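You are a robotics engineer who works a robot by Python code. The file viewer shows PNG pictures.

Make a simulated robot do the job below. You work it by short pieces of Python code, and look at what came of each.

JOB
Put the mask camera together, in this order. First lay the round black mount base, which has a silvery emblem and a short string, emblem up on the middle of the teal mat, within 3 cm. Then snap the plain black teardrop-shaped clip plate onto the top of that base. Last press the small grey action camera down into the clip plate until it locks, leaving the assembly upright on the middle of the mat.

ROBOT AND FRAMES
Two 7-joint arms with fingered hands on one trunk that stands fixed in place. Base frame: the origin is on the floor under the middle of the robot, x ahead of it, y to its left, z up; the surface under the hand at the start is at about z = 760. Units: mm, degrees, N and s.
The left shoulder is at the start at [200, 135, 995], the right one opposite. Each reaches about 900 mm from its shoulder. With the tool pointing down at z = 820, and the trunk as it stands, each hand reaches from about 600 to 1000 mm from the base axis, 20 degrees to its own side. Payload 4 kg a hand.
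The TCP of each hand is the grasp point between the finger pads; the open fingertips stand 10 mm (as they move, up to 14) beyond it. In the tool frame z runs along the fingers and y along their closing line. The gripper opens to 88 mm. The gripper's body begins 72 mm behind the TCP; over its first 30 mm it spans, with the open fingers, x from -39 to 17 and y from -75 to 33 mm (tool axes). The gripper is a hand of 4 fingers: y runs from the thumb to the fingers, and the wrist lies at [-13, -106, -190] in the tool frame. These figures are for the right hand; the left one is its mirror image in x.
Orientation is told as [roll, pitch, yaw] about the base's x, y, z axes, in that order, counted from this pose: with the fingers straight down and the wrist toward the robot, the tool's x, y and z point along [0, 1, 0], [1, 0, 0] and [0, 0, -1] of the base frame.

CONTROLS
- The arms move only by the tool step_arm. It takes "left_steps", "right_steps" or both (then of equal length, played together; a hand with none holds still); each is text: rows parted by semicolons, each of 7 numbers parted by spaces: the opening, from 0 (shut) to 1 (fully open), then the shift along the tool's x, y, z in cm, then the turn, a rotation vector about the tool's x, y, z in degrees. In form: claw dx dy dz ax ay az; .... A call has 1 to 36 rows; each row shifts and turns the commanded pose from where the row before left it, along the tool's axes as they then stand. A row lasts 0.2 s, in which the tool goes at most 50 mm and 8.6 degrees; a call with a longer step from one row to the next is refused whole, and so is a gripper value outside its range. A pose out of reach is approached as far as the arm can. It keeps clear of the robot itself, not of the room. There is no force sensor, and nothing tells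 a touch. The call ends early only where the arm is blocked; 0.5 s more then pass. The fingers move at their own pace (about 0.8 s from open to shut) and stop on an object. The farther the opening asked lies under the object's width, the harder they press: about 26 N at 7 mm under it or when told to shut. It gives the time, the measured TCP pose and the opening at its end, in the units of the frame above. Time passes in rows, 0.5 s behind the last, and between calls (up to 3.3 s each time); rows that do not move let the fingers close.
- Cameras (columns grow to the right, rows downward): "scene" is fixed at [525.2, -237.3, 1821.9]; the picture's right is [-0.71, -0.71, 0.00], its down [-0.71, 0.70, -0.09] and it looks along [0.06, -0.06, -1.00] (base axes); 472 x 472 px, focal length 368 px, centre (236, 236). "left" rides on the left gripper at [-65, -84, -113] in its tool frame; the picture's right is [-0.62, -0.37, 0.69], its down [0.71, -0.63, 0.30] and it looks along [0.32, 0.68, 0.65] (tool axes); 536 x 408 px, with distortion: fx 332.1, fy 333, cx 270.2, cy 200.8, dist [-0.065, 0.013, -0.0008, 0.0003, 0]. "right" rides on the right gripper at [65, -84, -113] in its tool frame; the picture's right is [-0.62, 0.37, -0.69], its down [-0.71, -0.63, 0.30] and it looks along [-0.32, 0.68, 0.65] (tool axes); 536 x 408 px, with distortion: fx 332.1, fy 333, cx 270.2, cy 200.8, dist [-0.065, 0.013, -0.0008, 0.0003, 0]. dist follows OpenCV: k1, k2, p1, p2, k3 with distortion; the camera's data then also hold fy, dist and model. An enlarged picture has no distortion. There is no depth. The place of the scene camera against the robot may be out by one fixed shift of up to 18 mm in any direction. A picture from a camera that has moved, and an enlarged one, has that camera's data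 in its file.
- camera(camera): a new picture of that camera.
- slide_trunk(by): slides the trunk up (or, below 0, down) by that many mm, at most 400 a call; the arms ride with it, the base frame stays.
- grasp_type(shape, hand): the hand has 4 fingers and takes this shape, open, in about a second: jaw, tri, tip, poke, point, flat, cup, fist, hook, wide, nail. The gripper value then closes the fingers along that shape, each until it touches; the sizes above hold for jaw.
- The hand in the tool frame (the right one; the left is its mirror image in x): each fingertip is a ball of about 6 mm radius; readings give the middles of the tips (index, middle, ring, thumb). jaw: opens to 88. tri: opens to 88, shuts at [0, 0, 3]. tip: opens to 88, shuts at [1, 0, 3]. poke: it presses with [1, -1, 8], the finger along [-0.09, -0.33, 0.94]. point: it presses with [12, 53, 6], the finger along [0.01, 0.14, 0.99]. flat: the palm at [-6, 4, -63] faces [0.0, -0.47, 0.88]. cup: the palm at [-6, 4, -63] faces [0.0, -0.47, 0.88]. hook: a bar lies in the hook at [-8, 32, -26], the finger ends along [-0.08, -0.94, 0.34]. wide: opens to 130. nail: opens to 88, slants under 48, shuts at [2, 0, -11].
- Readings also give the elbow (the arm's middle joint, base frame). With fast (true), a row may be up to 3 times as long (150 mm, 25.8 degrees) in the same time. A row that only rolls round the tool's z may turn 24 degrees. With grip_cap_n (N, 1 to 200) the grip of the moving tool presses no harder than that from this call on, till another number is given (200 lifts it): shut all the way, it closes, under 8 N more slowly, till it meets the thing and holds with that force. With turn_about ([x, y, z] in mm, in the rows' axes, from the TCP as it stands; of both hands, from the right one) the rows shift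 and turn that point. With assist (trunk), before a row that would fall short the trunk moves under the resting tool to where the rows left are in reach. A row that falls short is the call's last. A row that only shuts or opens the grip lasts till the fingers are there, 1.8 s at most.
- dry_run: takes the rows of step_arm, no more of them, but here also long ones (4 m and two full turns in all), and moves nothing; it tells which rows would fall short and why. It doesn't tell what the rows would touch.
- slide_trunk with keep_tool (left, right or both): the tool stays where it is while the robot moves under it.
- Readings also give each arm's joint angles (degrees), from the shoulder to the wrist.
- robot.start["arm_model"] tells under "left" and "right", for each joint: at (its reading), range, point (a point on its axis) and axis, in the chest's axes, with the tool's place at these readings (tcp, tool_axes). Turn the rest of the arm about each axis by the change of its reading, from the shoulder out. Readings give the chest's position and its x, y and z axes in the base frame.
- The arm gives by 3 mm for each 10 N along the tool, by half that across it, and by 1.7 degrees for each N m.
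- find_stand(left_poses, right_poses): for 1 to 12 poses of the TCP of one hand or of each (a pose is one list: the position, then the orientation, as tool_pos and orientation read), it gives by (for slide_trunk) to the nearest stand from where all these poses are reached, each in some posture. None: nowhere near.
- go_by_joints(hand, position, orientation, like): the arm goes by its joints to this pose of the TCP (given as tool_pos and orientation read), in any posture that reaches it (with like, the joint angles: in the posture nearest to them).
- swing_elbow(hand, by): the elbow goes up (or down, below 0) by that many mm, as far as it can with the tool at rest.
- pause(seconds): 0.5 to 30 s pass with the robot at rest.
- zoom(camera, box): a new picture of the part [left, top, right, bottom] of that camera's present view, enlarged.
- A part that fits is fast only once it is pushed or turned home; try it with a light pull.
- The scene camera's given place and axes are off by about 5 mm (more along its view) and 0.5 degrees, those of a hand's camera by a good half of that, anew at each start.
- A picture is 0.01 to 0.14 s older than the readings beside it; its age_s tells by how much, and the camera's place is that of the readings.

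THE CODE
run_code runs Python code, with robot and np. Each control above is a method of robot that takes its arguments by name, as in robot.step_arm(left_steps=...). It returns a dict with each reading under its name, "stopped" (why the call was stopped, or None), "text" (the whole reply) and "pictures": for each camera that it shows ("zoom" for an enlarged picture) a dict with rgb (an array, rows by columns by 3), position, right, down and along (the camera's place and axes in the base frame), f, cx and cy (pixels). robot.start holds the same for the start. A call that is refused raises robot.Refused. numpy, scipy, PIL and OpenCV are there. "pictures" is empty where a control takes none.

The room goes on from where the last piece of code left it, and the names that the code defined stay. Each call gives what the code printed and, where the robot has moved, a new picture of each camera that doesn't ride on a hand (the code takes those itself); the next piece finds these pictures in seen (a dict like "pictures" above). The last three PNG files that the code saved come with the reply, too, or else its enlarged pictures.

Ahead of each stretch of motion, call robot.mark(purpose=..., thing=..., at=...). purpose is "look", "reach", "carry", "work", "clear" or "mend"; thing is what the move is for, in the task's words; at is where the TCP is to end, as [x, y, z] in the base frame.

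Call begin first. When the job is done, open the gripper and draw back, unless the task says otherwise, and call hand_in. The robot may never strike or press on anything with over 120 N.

Request:
begin()

```text
The code runs in /workdir/runs/start0.
time: 0.0
left_tool_pos: [602.7, 14.9, 1028.3]
left_orientation: [0.0, 0.0, 0.0]
left_width: 87.4
left_shape: jaw
left_fingertips: [[-4.7, 49.0, 2.2], [9.1, 50.6, 2.8], [23.0, 49.8, 0.0], [-0.4, -49.6, 0.9]]
left_joint angles: [-18.8, -2.1, 1.2, 124.0, -28.3, 25.5, 42.1]
left_elbow: [220.3, 129.6, 1357.4]
right_tool_pos: [353.7, -420.5, 975.1]
right_orientation: [0.1, 0.0, 0.1]
right_width: 87.7
right_shape: jaw
right_fingertips: [[5.1, 48.8, 2.1], [-8.5, 50.2, 3.1], [-23.1, 49.8, 0.0], [-0.1, -50.7, 0.9]]
right_joint angles: [73.9, 0.6, -7.5, 132.1, 48.6, 52.6, -113.8]
right_elbow: [206.0, -177.1, 1355.6]
trunk travel left (down, up): [-450.0, 320.0]
chest position: [200.2, -0.4, 993.7]
chest axes: [[1.0, 0.0, -0.001], [0.0, 1.0, 0.0003], [0.001, -0.0003, 1.0]]
at 0 s; pictures: scene
```

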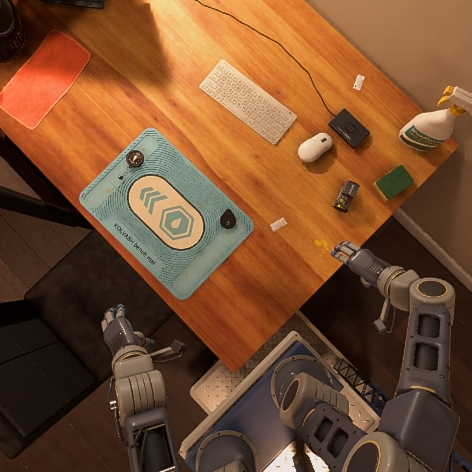

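```python
from PIL import Image
import json
print({k:v for k,v in robot.start.items() if k not in('pictures','text')})
p=robot.start['pictures']['scene']; print({k:v for k,v in p.items() if k!='rgb'})
def save(p,n,s=1):
    im=Image.fromarray(p['rgb']);
    if s!=1: im=im.resize((int(im.width*s),int(im.height*s)),Image.LANCZOS)
    im.save(n)
Z={}
for n,b in dict(base=[100,130,172,202],clip=[198,188,258,248],cam=[315,165,375,225]).items():
    r=robot.zoom(camera='scene',box=b); Z[n]=r['pictures']['zoom']; save(Z[n],n+'.png'); print({k:v for k,v in Z[n].items() if k!='rgb'},Z[n]['rgb'].shape)
```

```text
{'stopped': None, 'time': 0.0, 'left_tool_pos': [602.7, 14.9, 1028.3], 'left_orientation': [0.0, 0.0, 0.0], 'left_width': 87.4, 'left_shape': 'jaw', 'left_fingertips': [[-4.7, 49.0, 2.2], [9.1, 50.6, 2.8], [23.0, 49.8, 0.0], [-0.4, -49.6, 0.9]], 'left_joint angles': [-18.8, -2.1, 1.2, 124.0, -28.3, 25.5, 42.1], 'left_elbow': [220.3, 129.6, 1357.4], 'right_tool_pos': [353.7, -420.5, 975.1], 'right_orientation': [0.1, 0.0, 0.1], 'right_width': 87.7, 'right_shape': 'jaw', 'right_fingertips': [[5.1, 48.8, 2.1], [-8.5, 50.2, 3.1], [-23.1, 49.8, 0.0], [-0.1, -50.7, 0.9]], 'right_joint angles': [73.9, 0.6, -7.5, 132.1, 48.6, 52.6, -113.8], 'right_elbow': [206.0, -177.1, 1355.6], 'trunk travel left (down, up)': [-450.0, 320.0], 'chest position': [200.2, -0.4, 993.7], 'chest axes': [[1.0, 0.0, -0.001], [0.0, 1.0, 0.0003], [0.001, -0.0003, 1.0]], 'arm_model': {'left': {'at': [-18.77, -2.12, 1.15, 124.0, -28.3, 25.51, 42.08], 'range': [[-124.0, 124.0], [-84.0, 118.0], [-147.0, 147.0], [2.0, 147.0], [-164.0, 164.0], [-115.0, 115.0], [-172.0, 172.0]], 'point': [[-0.9, 135.2, -149.6], [-1.0, 135.3, 0.4], [-4.9, 136.6, 108.5], [20.8, 127.0, 362.0], [120.8, 90.8, 339.5], [294.4, 27.9,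 224.9], [336.6, 27.9, 169.1]], 'axis': [[-0.001, 0.0003, 1.0], [0.3218, 0.9468, 0.0001], [0.0361, -0.0122, -0.9993], [0.3408, 0.9401, 0.0009], [-0.799, 0.2892, 0.5273], [0.535, 0.7423, 0.4036], [-0.6028, 0.0006, 0.7979]], 'slides': [False, False, False, False, False, False, False], 'tcp': [400.6, 15.2, 35.3], 'tool_axes': [[0.0003, 1.0, -0.0006], [1.0, -0.0003, 0.0012], [0.0012, -0.0006, -1.0]]}, 'right': {'at': [73.89, 0.64, -7.47, 132.08, 48.64, 52.59, -113.83], 'range': [[-124.0, 124.0], [-84.0, 118.0], [-147.0, 147.0], [2.0, 147.0], [-164.0, 164.0], [-115.0, 115.0], [-172.0, 172.0]], 'point': [[-0.9, -134.8, -149.5], [-1.0, -134.7, 0.5], [-0.8, -135.9, 108.6], [5.3, -175.1, 360.5], [20.3, -274.2, 318.4], [44.3, -432.2, 171.0], [86.5, -432.2, 115.2]], 'axis': [[0.001, -0.0003, -1.0], [0.9607, 0.2774, 0.0009], [0.0021, -0.0104, 0.9999], [0.9886, 0.1503, -0.0005], [0.1101, -0.7268, -0.678], [0.7301, -0.4037, 0.5514], [0.6026, -0.0001, -0.798]], 'slides': [False, False, False, False, False, False, False], 'tcp': [150.4, -419.6, -18.7], 'tool_axes': [[-0.0001, 1.0, -0.0003], [1.0, 0.0001, 0.001], [0.001, -0.0003, -1.0]]}}}
{'position': array([ 525.2, -237.3, 1821.9]), 'right': array([-0.7051, -0.7091,  0.    ]), 'down': array([-0.7062,  0.7023, -0.0895]), 'along': array([ 0.0635, -0.0631, -0.996 ]), 'f': 367.5, 'cx': 236.0, 'cy': 236.0, 'age_s': 0.132}
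{'position': array([ 525.2, -237.3, 1821.9]), 'right': array([-0.7051, -0.7091,  0.    ]), 'down': array([-0.7062,  0.7023, -0.0895]), 'along': array([ 0.0635, -0.0631, -0.996 ]), 'f': 2409.5, 'cx': 891.6, 'cy': 694.9, 'age_s': 0.132} (472, 472, 3)
{'position': array([ 525.2, -237.3, 1821.9]), 'right': array([-0.7051, -0.7091,  0.    ]), 'down': array([-0.7062,  0.7023, -0.0895]), 'along': array([ 0.0635, -0.0631, -0.996 ]), 'f': 2891.3, 'cx': 298.9, 'cy': 377.6, 'age_s': 0.132} (472, 472, 3)
{'position': array([ 525.2, -237.3, 1821.9]), 'right': array([-0.7051, -0.7091,  0.    ]), 'down': array([-0.7062,  0.7023, -0.0895]), 'along': array([ 0.0635, -0.0631, -0.996 ]), 'f': 2891.3, 'cx': -621.5, 'cy': 558.5, 'age_s': 0.132} (472, 472, 3)
at 0 s; pictures: base.png, clip.png, cam.png
```

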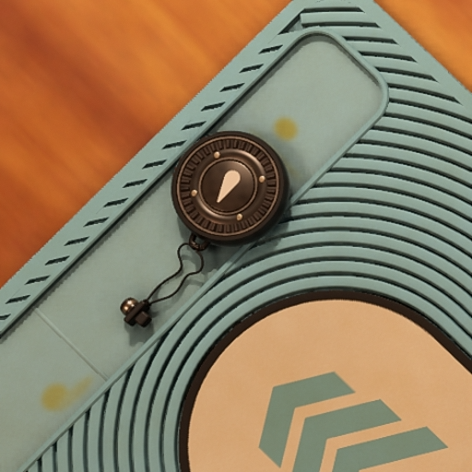

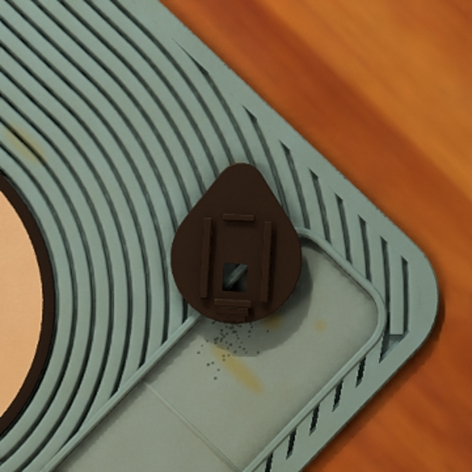

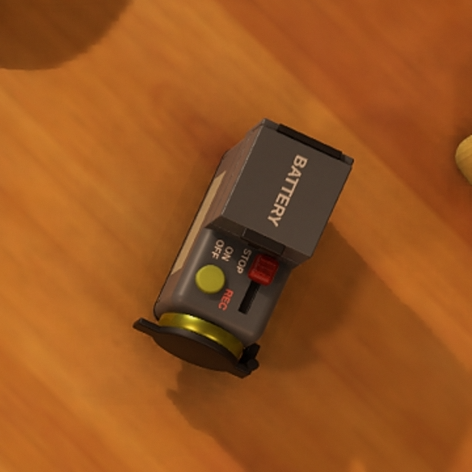

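```python
r=robot.zoom(camera='scene',box=[70,115,270,315]); Z['mat']=r['pictures']['zoom']; save(Z['mat'],'mat.png',2)
L0=robot.camera(camera='left')['pictures']['left']; save(L0,'l.png',1.5)
R0=robot.camera(camera='right')['pictures']['right']; save(R0,'r.png',1.5)
for p in (L0,R0): print({k:v for k,v in p.items() if k!='rgb'})
```

```text
{'position': array([ 516.9,  -51.7, 1141.5]), 'right': array([-0.369 , -0.6185, -0.6937]), 'down': array([-0.6294,  0.7155, -0.3032]), 'along': array([ 0.6839,  0.3247, -0.6532]), 'f': 332.1, 'cx': 270.2, 'cy': 200.8, 'fy': 333.0, 'dist': array([-0.065 ,  0.013 , -0.0008,  0.0003,  0.    ]), 'model': 'radial', 'age_s': 0.106}
{'position': array([ 267.5, -355.2, 1088.2]), 'right': array([ 0.369 , -0.6201,  0.6923]), 'down': array([-0.6308, -0.7141, -0.3034]), 'along': array([ 0.6826, -0.3247, -0.6548]), 'f': 332.1, 'cx': 270.2, 'cy': 200.8, 'fy': 333.0, 'dist': array([-0.065 ,  0.013 , -0.0008,  0.0003,  0.    ]), 'model': 'radial', 'age_s': 0.103}
at 0 s; pictures: mat.png, l.png, r.png
```

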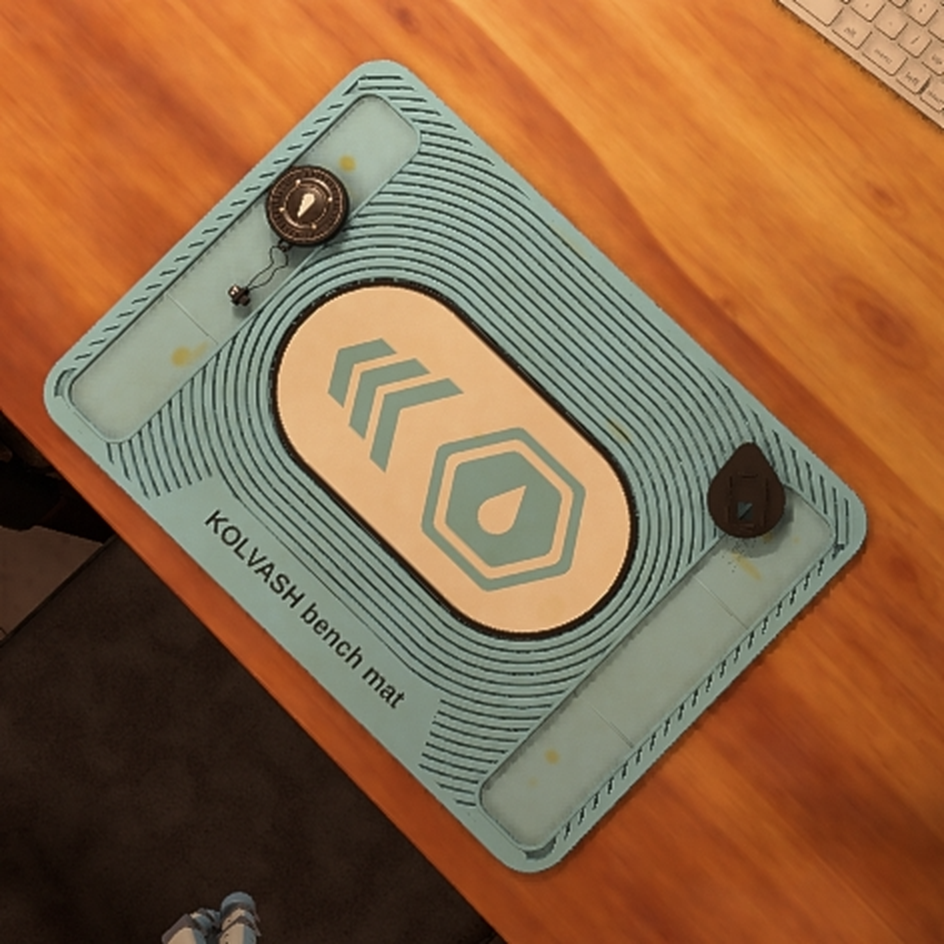

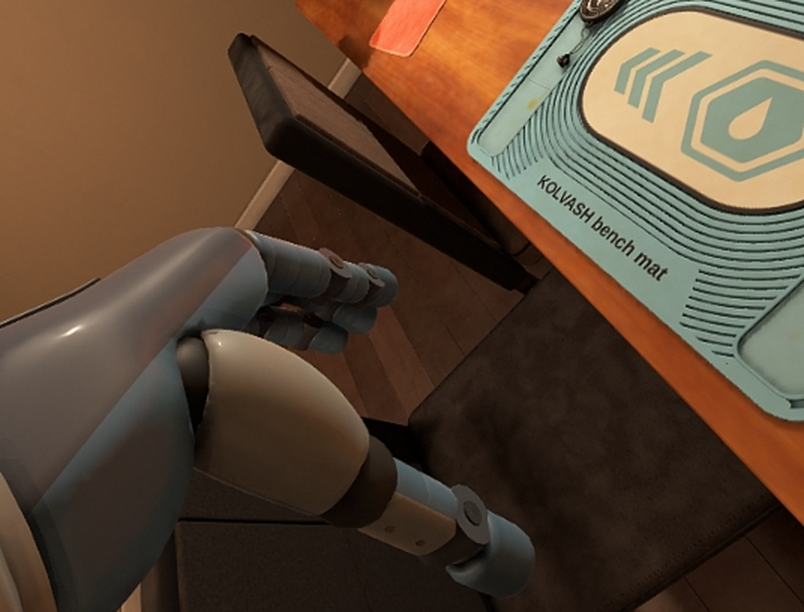

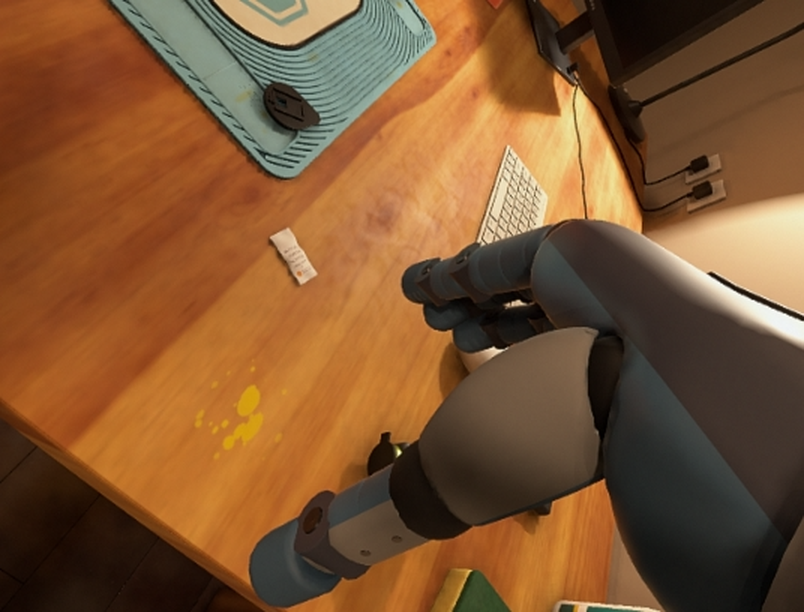

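```python
def zoom(cam,box,n=None,s=2):
    p=robot.zoom(camera=cam,box=box)['pictures']['zoom']
    if n: save(p,n+'.png',s); Z[n]=p
    return p
p=zoom('right',[160,40,228,102],'clipR'); print(p['rgb'].shape,p['f'],p['cx'],p['cy'])
p=zoom('left',[360,0,430,55],'baseL'); print(p['rgb'].shape)
p=zoom('right',[230,265,390,365],'camR')
```

```text
(408, 536, 3) 2101.6 758.7 1035.6
(408, 536, 3)
at 0 s; pictures: clipR.png, baseL.png, camR.png
```

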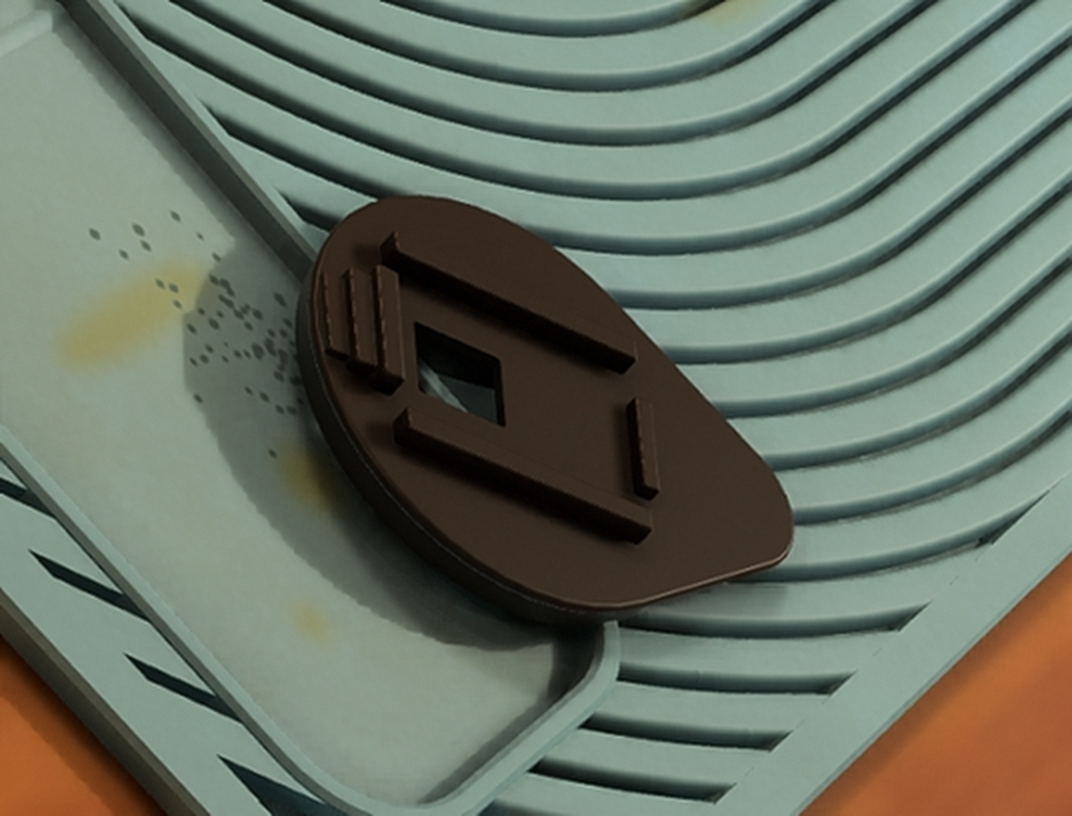

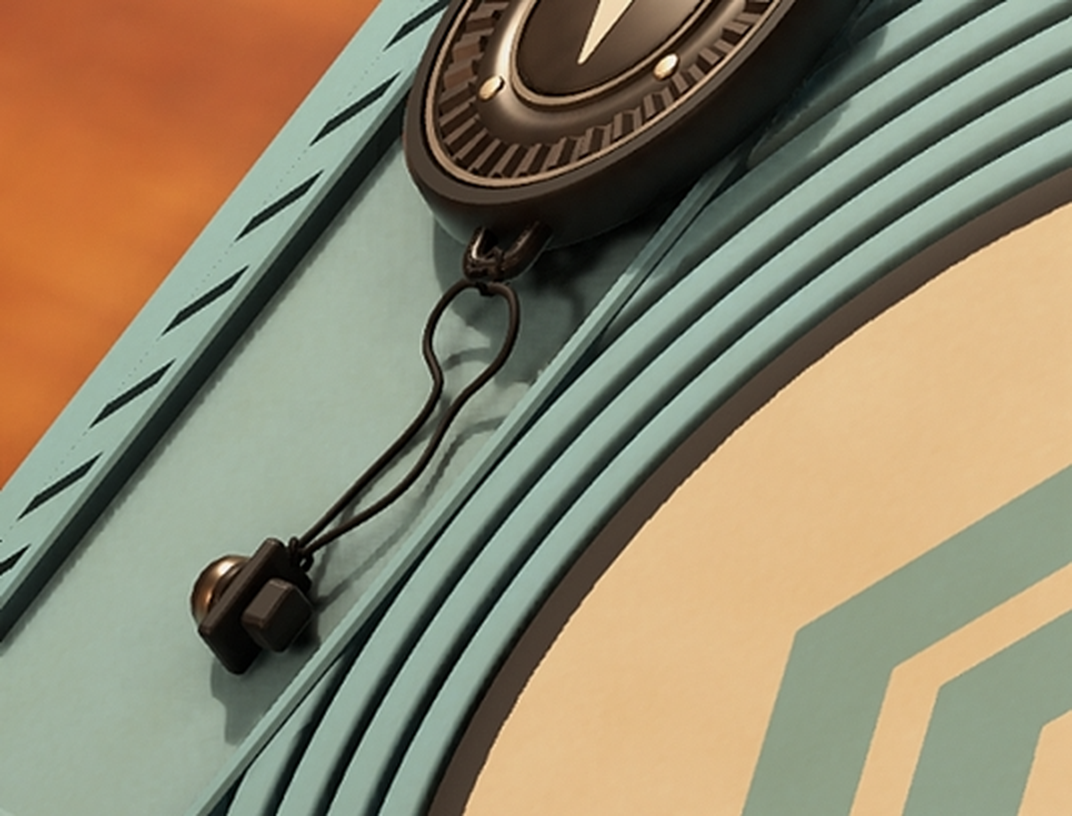

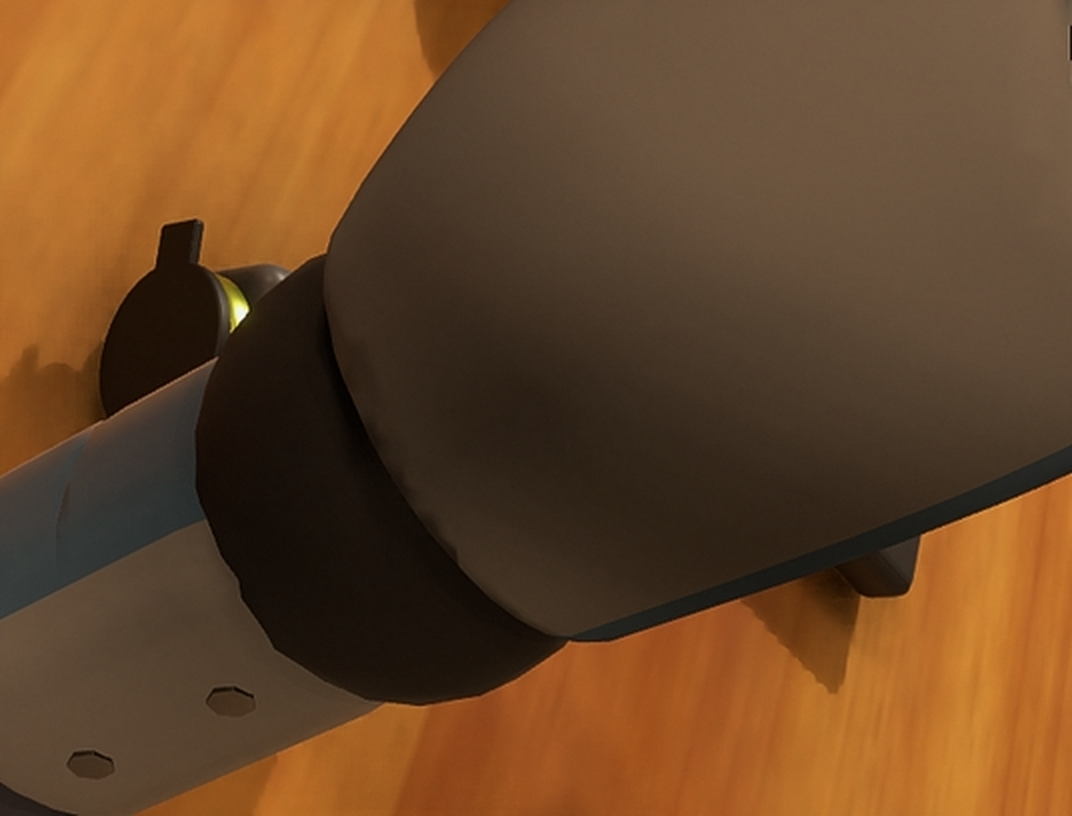

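```python
import cv2
from scipy.spatial.transform import Rotation as Rot
from PIL import ImageDraw
def ray(p,u,v):
    if 'dist' in p and p['dist'] is not None and np.any(np.array(p['dist'])!=0):
        K=np.array([[p['f'],0,p['cx']],[0,p.get('fy',p['f']),p['cy']],[0,0,1]])
        x,y=cv2.undistortPoints(np.array([[[u,v]]],float),K,np.array(p['dist']))[0,0]
    else: x,y=(u-p['cx'])/p['f'],(v-p['cy'])/p.get('fy',p['f'])
    d=p['along']+x*p['right']+y*p['down']; return np.array(p['position'],float),d/np.linalg.norm(d)
def onz(p,u,v,z):
    o,d=ray(p,u,v); return o+d*(z-o[2])/d[2]
def proj(p,X):
    X=np.atleast_2d(X)-p['position']; x=X@p['right']/(X@p['along']); y=X@p['down']/(X@p['along'])
    if 'dist' in p and p['dist'] is not None:
        k1,k2,p1,p2,k3=p['dist']; r2=x*x+y*y; k=1+k1*r2+k2*r2*r2+k3*r2**3
        x,y=x*k+2*p1*x*y+p2*(r2+2*x*x), y*k+p1*(r2+2*y*y)+2*p2*x*y
    return np.stack([p['cx']+p['f']*x,p['cy']+p.get('fy',p['f'])*y],-1)
def tri(*obs):
    A=np.zeros((3,3));b=np.zeros(3);rs=[]
    for p,u,v in obs:
        o,d=ray(p,u,v);M=np.eye(3)-np.outer(d,d);A+=M;b+=M@o;rs.append((o,M))
    X=np.linalg.solve(A,b);return X,[float(np.linalg.norm(M@(X-o))) for o,M in rs]
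def ortho(p,c,half,z,res=800,grid=10):
    # picture: up = +x, left = +y
    s=2*half/res; ii,jj=np.mgrid[0:res,0:res]
    X=np.stack([c[0]+half-(ii+.5)*s,c[1]+half-(jj+.5)*s,np.full(ii.shape,z)],-1).reshape(-1,3)
    uv=proj(p,X).reshape(res,res,2).astype(np.float32)
    im=cv2.remap(p['rgb'],uv[...,0]-.5,uv[...,1]-.5,cv2.INTER_CUBIC)
    im=Image.fromarray(im)
    if grid:
        d=ImageDraw.Draw(im,'RGBA')
        for x in np.arange(np.ceil((c[0]-half)/grid)*grid,c[0]+half,grid):
            i=(c[0]+half-x)/s; d.line([0,i,res,i],fill=(255,255,0,70)); d.text((0,i),str(int(x)),fill=(255,255,255))
        for y in np.arange(np.ceil((c[1]-half)/grid)*grid,c[1]+half,grid):
            j=(c[1]+half-y)/s; d.line([j,0,j,res],fill=(255,255,0,70)); d.text((j,0),str(int(y)),fill=(255,255,255))
    return im
S0=robot.start['pictures']['scene']
for n,uv in dict(base=(135,158),clip=(228,220),cam=(346,195),mat=(166,213)).items(): print(n,onz(S0,*uv,763))
ML=zoom('left',[300,0,536,200]); MR=zoom('right',[60,0,300,130])
c=onz(S0,166,213,763)
ortho(Z['mat'],c,260,763,900,50).save('a.png');ortho(L0,c,260,763,900,50).save('b.png');ortho(R0,c,260,763,900,50).save('c.png')
```

```text
base [ 966.50034774 -256.02596357  763.        ]
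clip [ 642.1740951 -320.8079085  763.       ]
cam [ 451.35369116 -617.14449187  763.        ]
mat [ 783.94051008 -207.34925752  763.        ]
at 0 s; pictures: a.png, b.png, c.png
```

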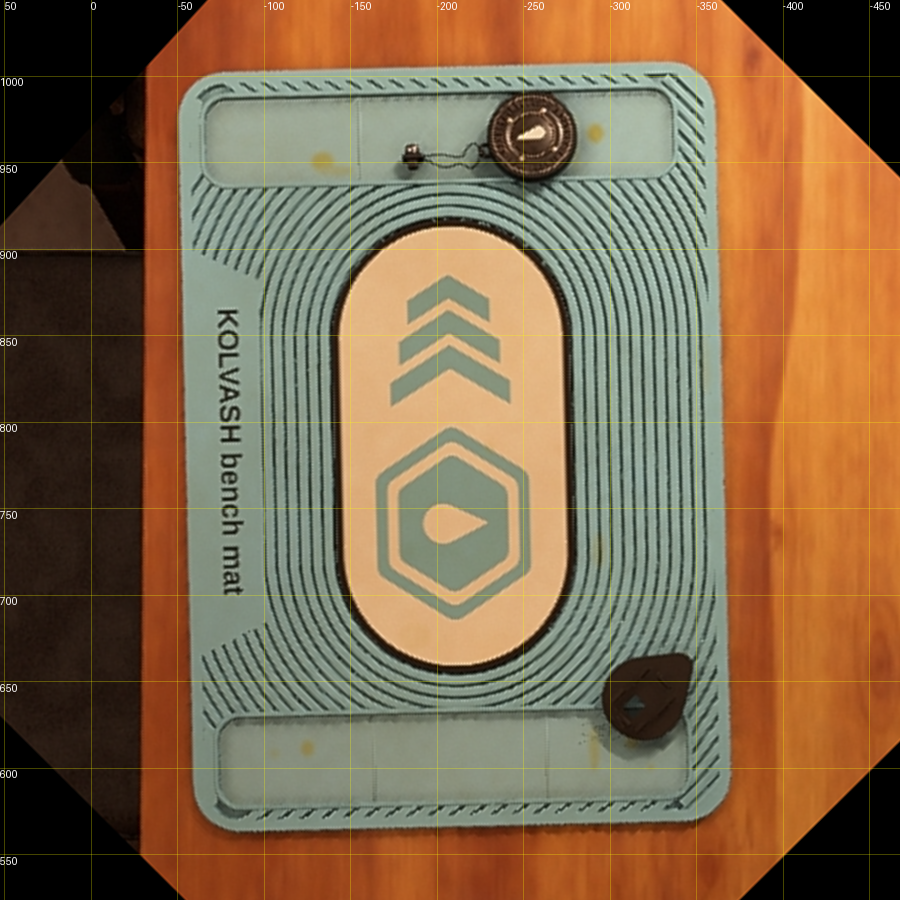

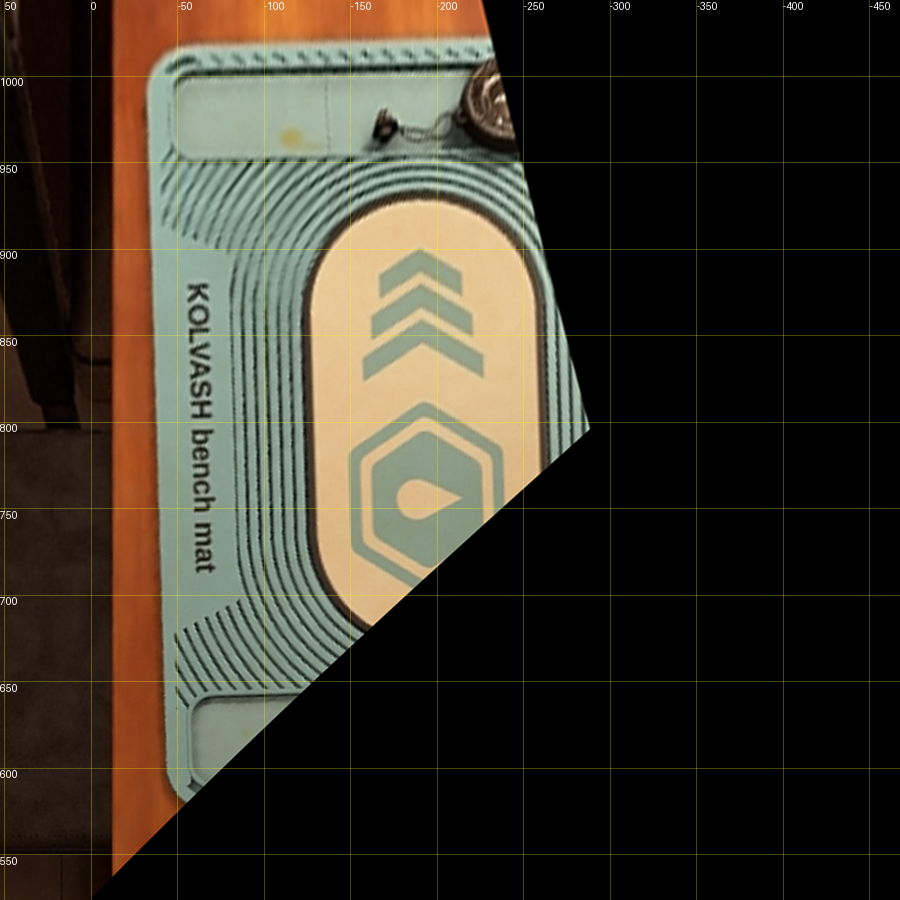

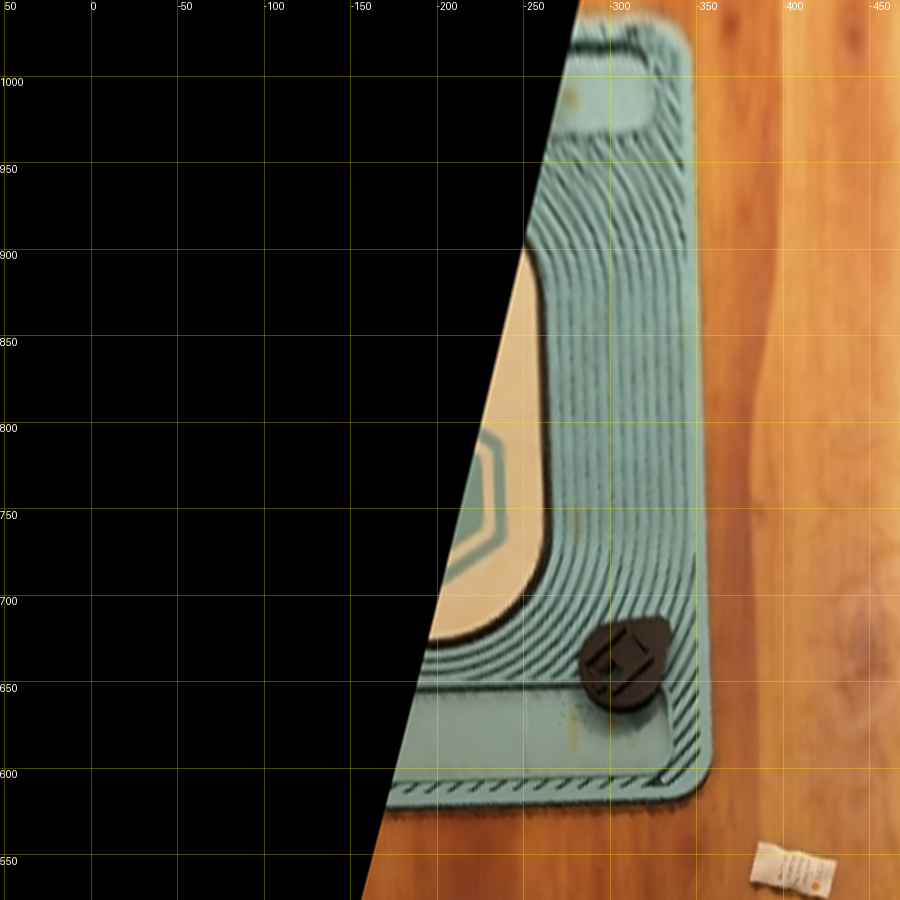

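```python
def orthomatch(pa,pb,c,half,z,res=600,win=48,step=40,srch=60,thr=0.85):
    A=cv2.cvtColor(np.array(ortho(pa,c,half,z,res,0)),cv2.COLOR_RGB2GRAY).astype(np.float32)
    B=cv2.cvtColor(np.array(ortho(pb,c,half,z,res,0)),cv2.COLOR_RGB2GRAY).astype(np.float32)
    s=2*half/res; out=[]
    for i in range(win,res-win,step):
        for j in range(win,res-win,step):
            T=A[i-win//2:i+win//2,j-win//2:j+win//2]
            if T.min()<3 or T.std()<6: continue
            gx=cv2.Sobel(cv2.GaussianBlur(T,(0,0),1.5),cv2.CV_32F,1,0);gy=cv2.Sobel(cv2.GaussianBlur(T,(0,0),1.5),cv2.CV_32F,0,1)
            ev=np.linalg.eigvalsh([[(gx*gx).sum(),(gx*gy).sum()],[(gx*gy).sum(),(gy*gy).sum()]])
            if ev[0]<0.2*ev[1]: continue
            i0,j0=max(0,i-win//2-srch),max(0,j-win//2-srch)
            W=B[i0:i+win//2+srch,j0:j+win//2+srch]
            m=cv2.matchTemplate(W,T,cv2.TM_CCOEFF_NORMED); a,b=np.unravel_index(m.argmax(),m.shape)
            if m[a,b]<thr or not(0<a<m.shape[0]-1 and 0<b<m.shape[1]-1): continue
            if W[a:a+win,b:b+win].min()<3: continue
            da=.5*(m[a-1,b]-m[a+1,b])/(m[a-1,b]-2*m[a,b]+m[a+1,b]); db=.5*(m[a,b-1]-m[a,b+1])/(m[a,b-1]-2*m[a,b]+m[a,b+1])
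            XA=np.array([c[0]+half-i*s,c[1]+half-j*s,z]); XB=np.array([c[0]+half-(i0+a+da+win//2)*s,c[1]+half-(j0+b+db+win//2)*s,z])
            out.append((XA,XB,m[a,b]))
    return out
Sm=zoom('scene',[120,170,215,265])
Lm=zoom('left',[390,10,536,140]); Rm=zoom('right',[120,0,260,60],'Rm')
mL=orthomatch(Sm,Lm,(795,-200),150,763,win=60,step=30); mR=orthomatch(Sm,Rm,(760,-220),150,763,win=60,step=20,thr=.8)
for m in (mL,mR):
    print()
    for a,b,q in m: print(a.round(0),(b-a).round(1),round(float(q),2))
```

```text
[ 885. -200.  763.] [15.5 16.1  0. ] 1.0
[ 870. -170.  763.] [15.4 16.1  0. ] 0.98
[ 870. -200.  763.] [15.5 15.9  0. ] 0.99
[ 870. -230.  763.] [15.5 15.9  0. ] 0.99
[ 855. -170.  763.] [15.2 16.1  0. ] 0.99
[ 855. -185.  763.] [-9. 21.  0.] 0.99
[ 855. -200.  763.] [15.3 15.8  0. ] 0.97
[ 855. -215.  763.] [15.4 16.   0. ] 0.98
[ 855. -230.  763.] [15.5 15.9  0. ] 0.99
[ 855. -245.  763.] [15.3 15.7  0. ] 0.98
[ 840. -170.  763.] [15. 16.  0.] 0.99
[ 840. -200.  763.] [15.1 15.9  0. ] 0.98
[ 840. -215.  763.] [15.1 15.5  0. ] 0.98
[ 840. -245.  763.] [15.2 15.4  0. ] 0.98
[ 825. -170.  763.] [14.9 15.9  0. ] 0.99
[ 825. -245.  763.] [15.1 15.3  0. ] 0.99
[ 810. -170.  763.] [14.8 15.8  0. ] 0.98
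[ 810. -185.  763.] [14.8 15.8  0. ] 0.98
[ 810. -230.  763.] [15.1 15.4  0. ] 0.99
[ 810. -245.  763.] [15.1 15.3  0. ] 0.99
[ 795. -215.  763.] [14.8 15.5  0. ] 0.98
[ 765. -170.  763.] [14.5 15.5  0. ] 0.99
[ 765. -245.  763.] [14.7 14.8  0. ] 0.98
[ 750. -200.  763.] [14.4 15.2  0. ] 0.99
[ 750. -215.  763.] [14.4 15.1  0. ] 0.99
[ 750. -230.  763.] [14.4 14.9  0. ] 0.99
[ 735. -200.  763.] [14.3 15.1  0. ] 0.99
[ 735. -215.  763.] [14.3 14.9  0. ] 0.99
[ 735. -230.  763.] [14.4 14.8  0. ] 0.98
[ 720. -170.  763.] [14.2 15.3  0. ] 0.98
[ 720. -185.  763.] [13.9 15.2  0. ] 0.98
[ 720. -200.  763.] [14.1 15.   0. ] 0.98

[ 870. -230.  763.] [-27.4   2.9   0. ] 0.9
[ 870. -240.  763.] [-27.    3.3   0. ] 0.98
[ 860. -230.  763.] [-5.9  5.1  0. ] 0.83
[ 860. -240.  763.] [-3.1  9.7  0. ] 0.98
[ 850. -240.  763.] [-3.3  9.3  0. ] 0.98
[ 840. -240.  763.] [19.5 14.   0. ] 0.93
[ 840. -250.  763.] [20.4 15.7  0. ] 0.97
[ 830. -240.  763.] [20.2 15.3  0. ] 0.99
[ 830. -250.  763.] [20.3 15.6  0. ] 0.99
[ 820. -240.  763.] [20.1 15.4  0. ] 0.99
[ 820. -250.  763.] [20.1 15.4  0. ] 0.99
[ 810. -240.  763.] [19.9 15.5  0. ] 0.99
[ 810. -250.  763.] [19.9 15.4  0. ] 0.99
[ 800. -240.  763.] [19.6 15.3  0. ] 0.92
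[ 800. -250.  763.] [19.9 15.5  0. ] 0.97
[ 770. -250.  763.] [18.6 14.8  0. ] 0.99
[ 760. -230.  763.] [17.9 14.7  0. ] 0.97
[ 760. -240.  763.] [18.5 14.8  0. ] 0.98
[ 750. -230.  763.] [17.6 14.8  0. ] 0.98
[ 740. -230.  763.] [17.6 14.8  0. ] 0.99
[ 730. -230.  763.] [17.5 14.7  0. ] 0.98
[ 720. -240.  763.] [16.9 14.5  0. ] 0.99
[ 720. -250.  763.] [16.9 14.5  0. ] 0.99
[ 680. -210.  763.] [15.9 14.9  0. ] 0.99
at 0 s; pictures: Rm.png
```

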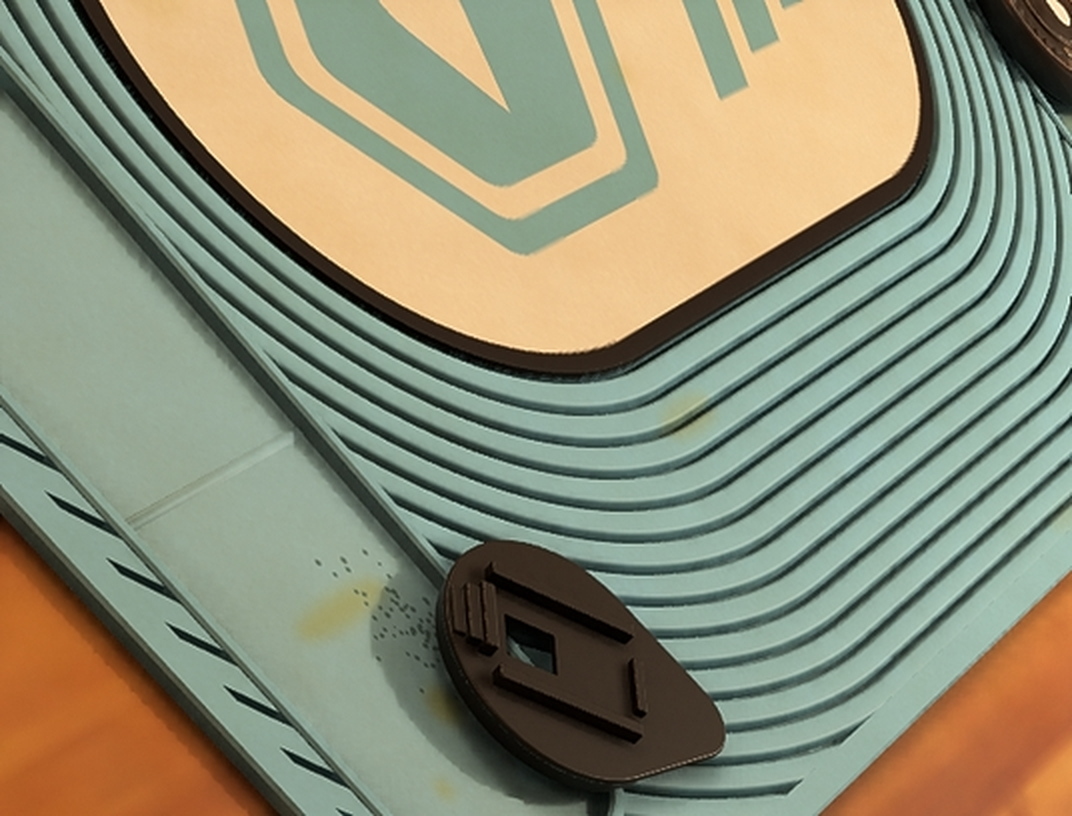

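```python
from scipy.optimize import least_squares
CORR={'scene':np.zeros(6),'left':np.zeros(6),'right':np.zeros(6)}
def fix(p,cam,c=None):
    c=CORR[cam] if c is None else c
    q=dict(p); M=np.stack([p['right'],p['down'],p['along']],1)
    U,_,Vt=np.linalg.svd(M); M=U@Vt
    q['position']=p['position']+M@c[:3]; M2=M@Rot.from_rotvec(np.radians(c[3:])).as_matrix()
    q['right'],q['down'],q['along']=M2.T; return q
PAIRS=[] # (camA,pA,uvA,camB,pB,uvB,plane)
def addpairs(m,ca,pa,cb,pb,plane,exp,tol=6,pa_used=None,pb_used=None):
    n=0
    for a,b,q in m:
        if np.linalg.norm((b-a)[:2]-exp)<tol and q>.9:
            PAIRS.append((ca,pa,proj(pa_used or pa,a)[0],cb,pb,proj(pb_used or pb,b)[0],plane)); n+=1
    return n
print(addpairs(mL,'scene',Sm,'left',Lm,'mat',(15,15.5),3),addpairs(mR,'scene',Sm,'right',Rm,'mat',(18.5,15),4))
St=zoom('scene',[255,195,350,290]); Rt=zoom('right',[110,130,290,320])
mT=orthomatch(St,Rt,(470,-440),130,760,win=70,step=30,thr=.8)
for a,b,q in mT: print(a.round(0),(b-a).round(1),round(float(q),2))
Sr=zoom('scene',[0,25,110,135]); Lr=zoom('left',[225,0,320,60])
mT2=orthomatch(Sr,Lr,tuple(onz(S0,40,100,760)[:2]),150,760,win=70,step=30,thr=.8,srch=80)
print()
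for a,b,q in mT2: print(a.round(0),(b-a).round(1),round(float(q),2))
```

```text
31 19
[ 557. -392.  760.] [14.4 10.1  0. ] 0.97
[ 557. -405.  760.] [14.4 10.1  0. ] 0.96
[ 544. -392.  760.] [14.5 10.1  0. ] 0.99
[ 544. -405.  760.] [14.4 10.1  0. ] 0.96
[ 544. -431.  760.] [14.3  9.5  0. ] 0.95
[ 544. -444.  760.] [14.   9.4  0. ] 0.95
[ 531. -379.  760.] [13.9 10.2  0. ] 0.94
[ 531. -392.  760.] [14.  10.2  0. ] 0.95
[ 531. -405.  760.] [14.  10.2  0. ] 0.92
[ 531. -418.  760.] [14.2  9.8  0. ] 0.9
[ 531. -431.  760.] [14.2  9.4  0. ] 0.92
[ 531. -444.  760.] [14.1  9.2  0. ] 0.96
[ 518. -379.  760.] [13.9 10.2  0. ] 0.94
[ 518. -392.  760.] [13.8 10.2  0. ] 0.95
[ 518. -405.  760.] [13.8 10.2  0. ] 0.92
[ 518. -418.  760.] [13.9  9.8  0. ] 0.91
[ 518. -431.  760.] [13.8  9.4  0. ] 0.92
[ 518. -444.  760.] [14.1  9.2  0. ] 0.94
[ 505. -392.  760.] [12.   9.9  0. ] 0.98
[ 505. -405.  760.] [13.3  9.7  0. ] 0.92
[ 505. -431.  760.] [13.8  9.3  0. ] 0.91
[ 505. -444.  760.] [14.   9.2  0. ] 0.93
[ 440. -457.  760.] [10.9  8.7  0. ] 0.98
[ 440. -470.  760.] [11.1  8.5  0. ] 0.98
[ 427. -444.  760.] [10.8  8.7  0. ] 0.99
[ 427. -457.  760.] [10.9  8.6  0. ] 0.99
[ 427. -470.  760.] [10.9  8.5  0. ] 0.99
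[ 414. -444.  760.] [10.7  8.6  0. ] 0.99
[ 414. -457.  760.] [10.8  8.5  0. ] 0.99
[ 414. -470.  760.] [10.7  8.4  0. ] 0.99
[ 414. -483.  760.] [10.8  8.2  0. ] 0.99
[ 401. -444.  760.] [10.5  8.6  0. ] 0.99
[ 401. -457.  760.] [10.5  8.4  0. ] 0.99
[ 401. -470.  760.] [10.5  8.3  0. ] 0.99
[ 401. -483.  760.] [10.6  8.2  0. ] 0.99
[ 401. -496.  760.] [10.7  8.   0. ] 0.98
[ 388. -444.  760.] [10.3  8.5  0. ] 0.97
[ 388. -457.  760.] [10.4  8.4  0. ] 0.99
[ 388. -470.  760.] [10.4  8.3  0. ] 0.99
[ 388. -483.  760.] [10.4  8.1  0. ] 0.99
[ 375. -444.  760.] [10.1  8.5  0. ] 0.97

[1308. -106.  760.] [19.4 19.8  0. ] 0.87
[1293. -106.  760.] [19.5 19.5  0. ] 0.86
[1233. -166.  760.] [17.  19.3  0. ] 0.88
[1233. -181.  760.] [16.8 19.2  0. ] 0.99
at 0 s; pictures: 017_zoom.png, 018_zoom.png, 019_zoom.png
```

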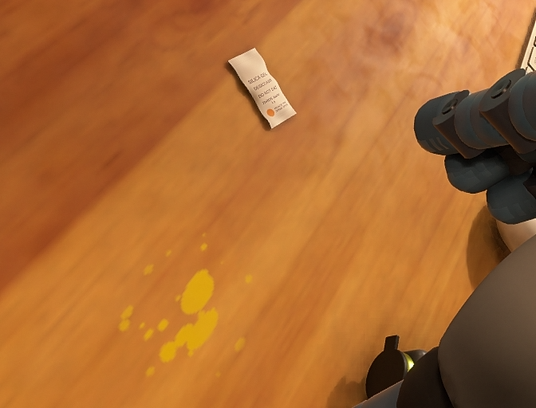

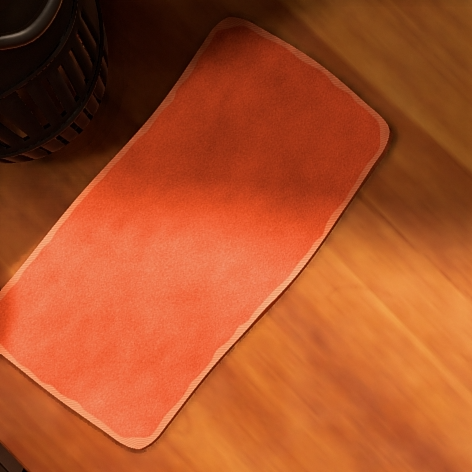

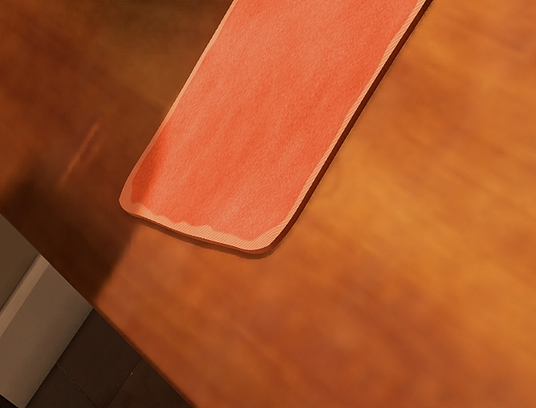

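```python
addpairs([m for m in mT if m[0][0]<450],'scene',St,'right',Rt,'table',(10.7,8.4),2)
PL={'mat':765.,'table':760.}
def solve(verbose=True):
    def res(x):
        C={'scene':x[:6],'left':x[6:12],'right':x[12:18]}; pl={'mat':x[18],'table':x[19]}
        r=[]; cache={}
        def F(p,c):
            if id(p) not in cache: cache[id(p)]=fix(p,c,C[c])
            return cache[id(p)]
        for ca,pa,ua,cb,pb,ub,plane in PAIRS:
            r+=list((onz(F(pa,ca),*ua,pl[plane])-onz(F(pb,cb),*ub,pl[plane]))[:2]/0.5)
        r+=list(x[:3]/11)+list(x[3:6]/.4)+list(x[6:9]/2)+list(x[9:12]/.25)+list(x[12:15]/2)+list(x[15:18]/.25)+[(x[19]-760)/4]
        return np.array(r)
    x0=np.r_[CORR['scene'],CORR['left'],CORR['right'],PL['mat'],PL['table']]
    s=least_squares(res,x0); x=s.x
    CORR.update(scene=x[:6],left=x[6:12],right=x[12:18]); PL.update(mat=x[18],table=x[19])
    sd=np.sqrt(np.diag(np.linalg.inv(s.jac.T@s.jac)))
    if verbose: print({k:v.round(2) for k,v in CORR.items()},PL,'rms',np.sqrt(np.mean(s.fun[:-19]**2))*.5,'sd',sd.round(2))
solve()
def fs(p): return fix(p,'scene')
def fl(p): return fix(p,'left')
def fr(p): return fix(p,'right')
# base: emblem tip and rivets
print('tip',tri((fs(Z['base']),217,203),(fl(Z['baseL']),581/2,64/2)))
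print('riv1',tri((fs(Z['base']),195,192),(fl(Z['baseL']),491/2,87/2)))
print('riv2',tri((fs(Z['base']),239.5,217),(fl(Z['baseL']),666/2,67/2)))
print('hole a',tri((fs(Z['clip']),224,263),(fr(Z['clipR']),500/2,360/2)))
print('hole b',tri((fs(Z['clip']),248,264),(fr(Z['clipR']),504/2,425/2)))
print('hole c',tri((fs(Z['clip']),222,290),(fr(Z['clipR']),415/2,322/2)))
save(zoom('scene',[120,143,152,175]),'a.png',2);save(zoom('scene',[212,202,244,234]),'b.png',2);save(zoom('scene',[325,175,367,217]),'c.png',2)
```

```text
{'scene': array([-13.13,  -0.62, -10.37,  -0.02,  -0.17,  -0.25]), 'left': array([ 0.39,  0.41, -1.93,  0.15,  0.11, -0.06]), 'right': array([-0.29, -0.8 ,  1.51, -0.17, -0.13,  0.07])} {'mat': np.float64(764.5296759780881), 'table': np.float64(758.9543367169534)} rms 0.20197697195570022 sd [5.2  5.7  5.22 0.31 0.27 0.16 1.82 1.6  1.63 0.16 0.18 0.16 1.61 1.79
 1.62 0.14 0.15 0.19 2.67 2.54]
tip (array([ 975.41480345, -232.30666821,  771.93729128]), [0.19370869699156607, 0.19370869699157697])
riv1 (array([ 987.04934664, -228.36044282,  770.22583503]), [0.2219982427782287, 0.22199824277814867])
riv2 (array([ 963.80543777, -234.89636544,  771.77907635]), [0.06447029536188277, 0.06447029536186519])
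hole a (array([ 653.82959127, -302.72691166,  768.99859378]), [0.03738197890610665, 0.03738197890613695])
hole b (array([ 647.24678177, -308.53456088,  769.17534819]), [0.2927988662161733, 0.29279886621622364])
hole c (array([ 647.15611056, -295.09343002,  768.86800031]), [0.10097618782837454, 0.1009761878285994])
at 0 s; pictures: a.png, b.png, c.png
```

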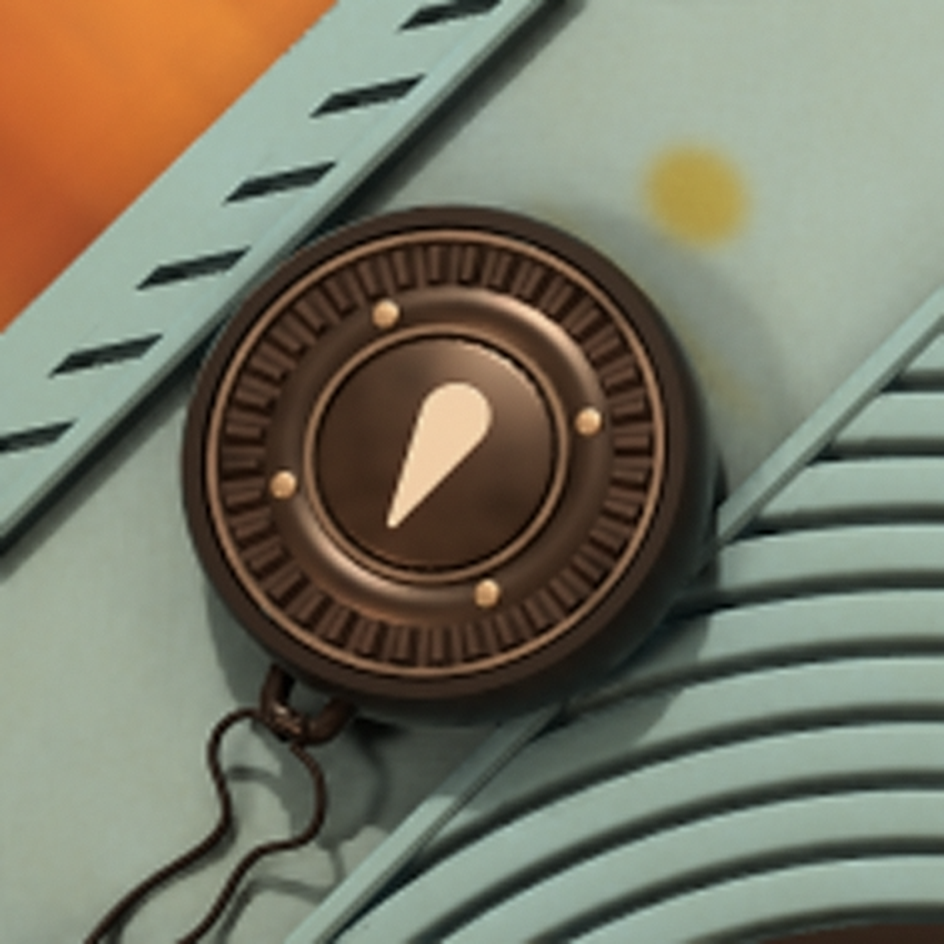

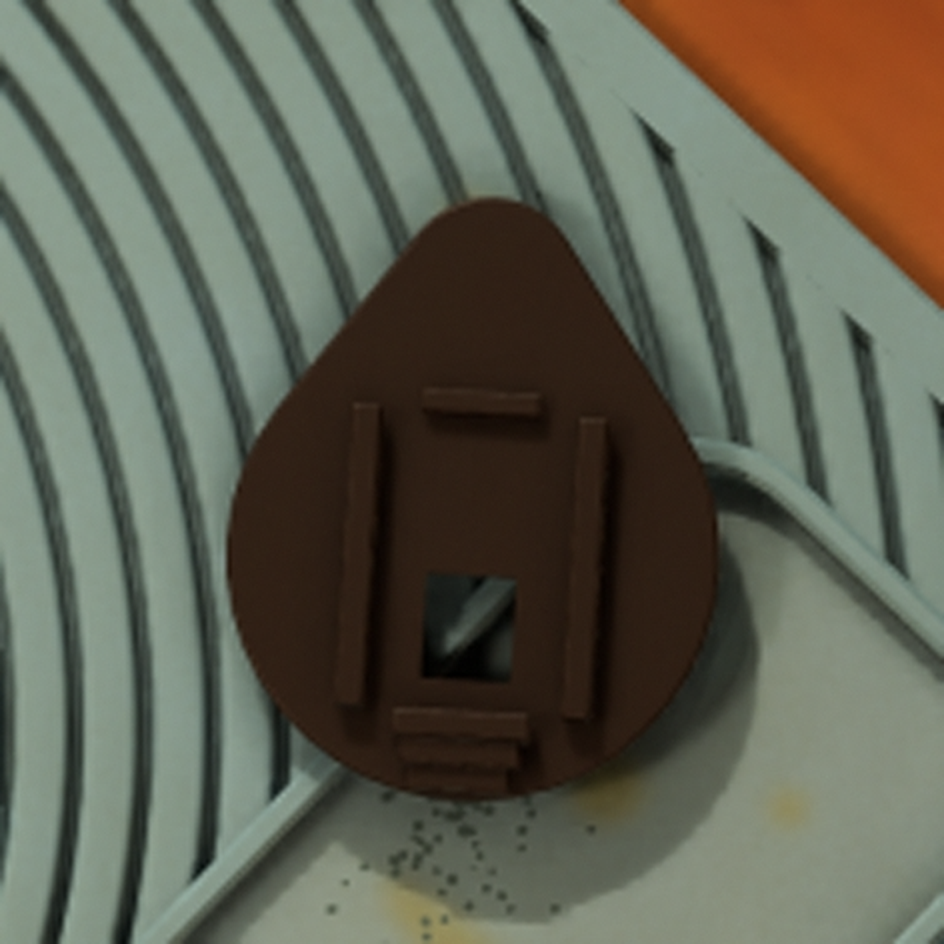

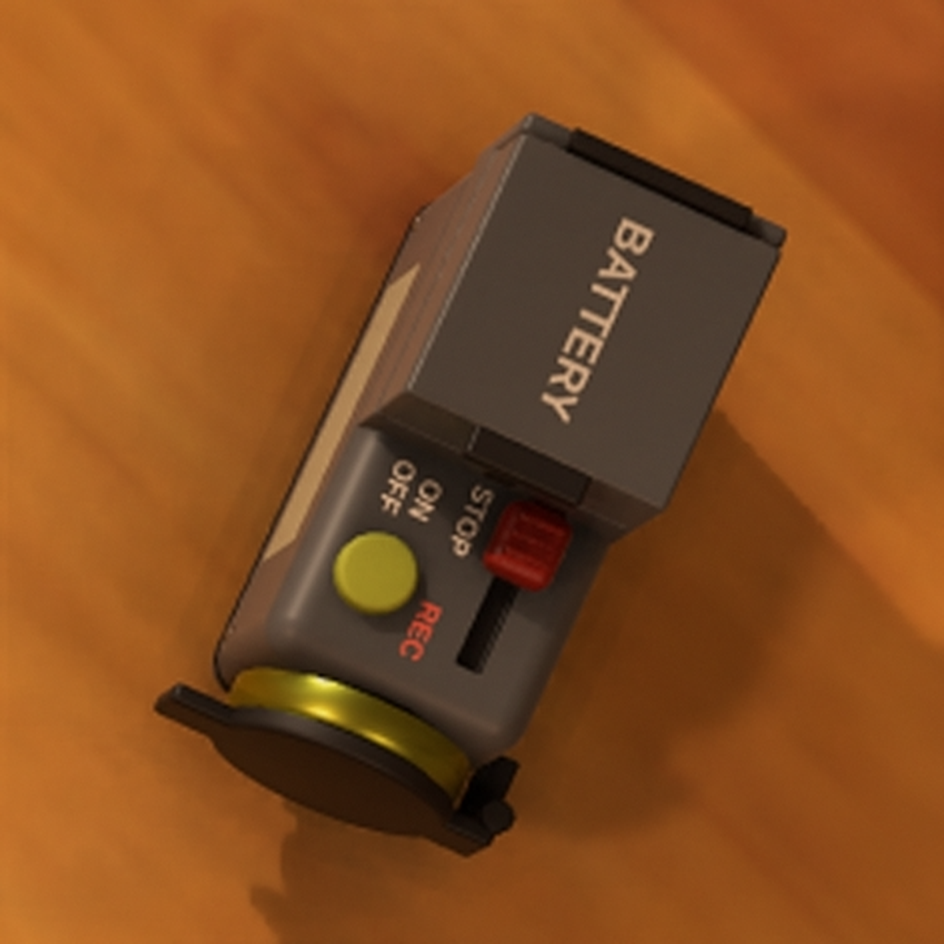

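```python
Sb=zoom('scene',[120,143,152,175]);Sc=zoom('scene',[212,202,244,234]);Sk=zoom('scene',[325,175,367,217])
ortho(fs(Sb),(978,-239),40,771.5,800,10).save('a.png');ortho(fs(Sc),(653,-308),40,769,800,10).save('b.png')
im=ortho(fr(Z['clipR']),(653,-308),40,769,800,10); Image.fromarray(np.clip((np.array(im)/255.)**.6*255,0,255).astype(np.uint8)).save('c.png')
print(np.mean([onz(fs(Z['mat']),u/2,v/2,764.5) for u,v in [(313,313),(596,605)]],0))
```

```text
[ 798.84739583 -196.2909705   764.5       ]
at 0 s; pictures: a.png, b.png, c.png
```

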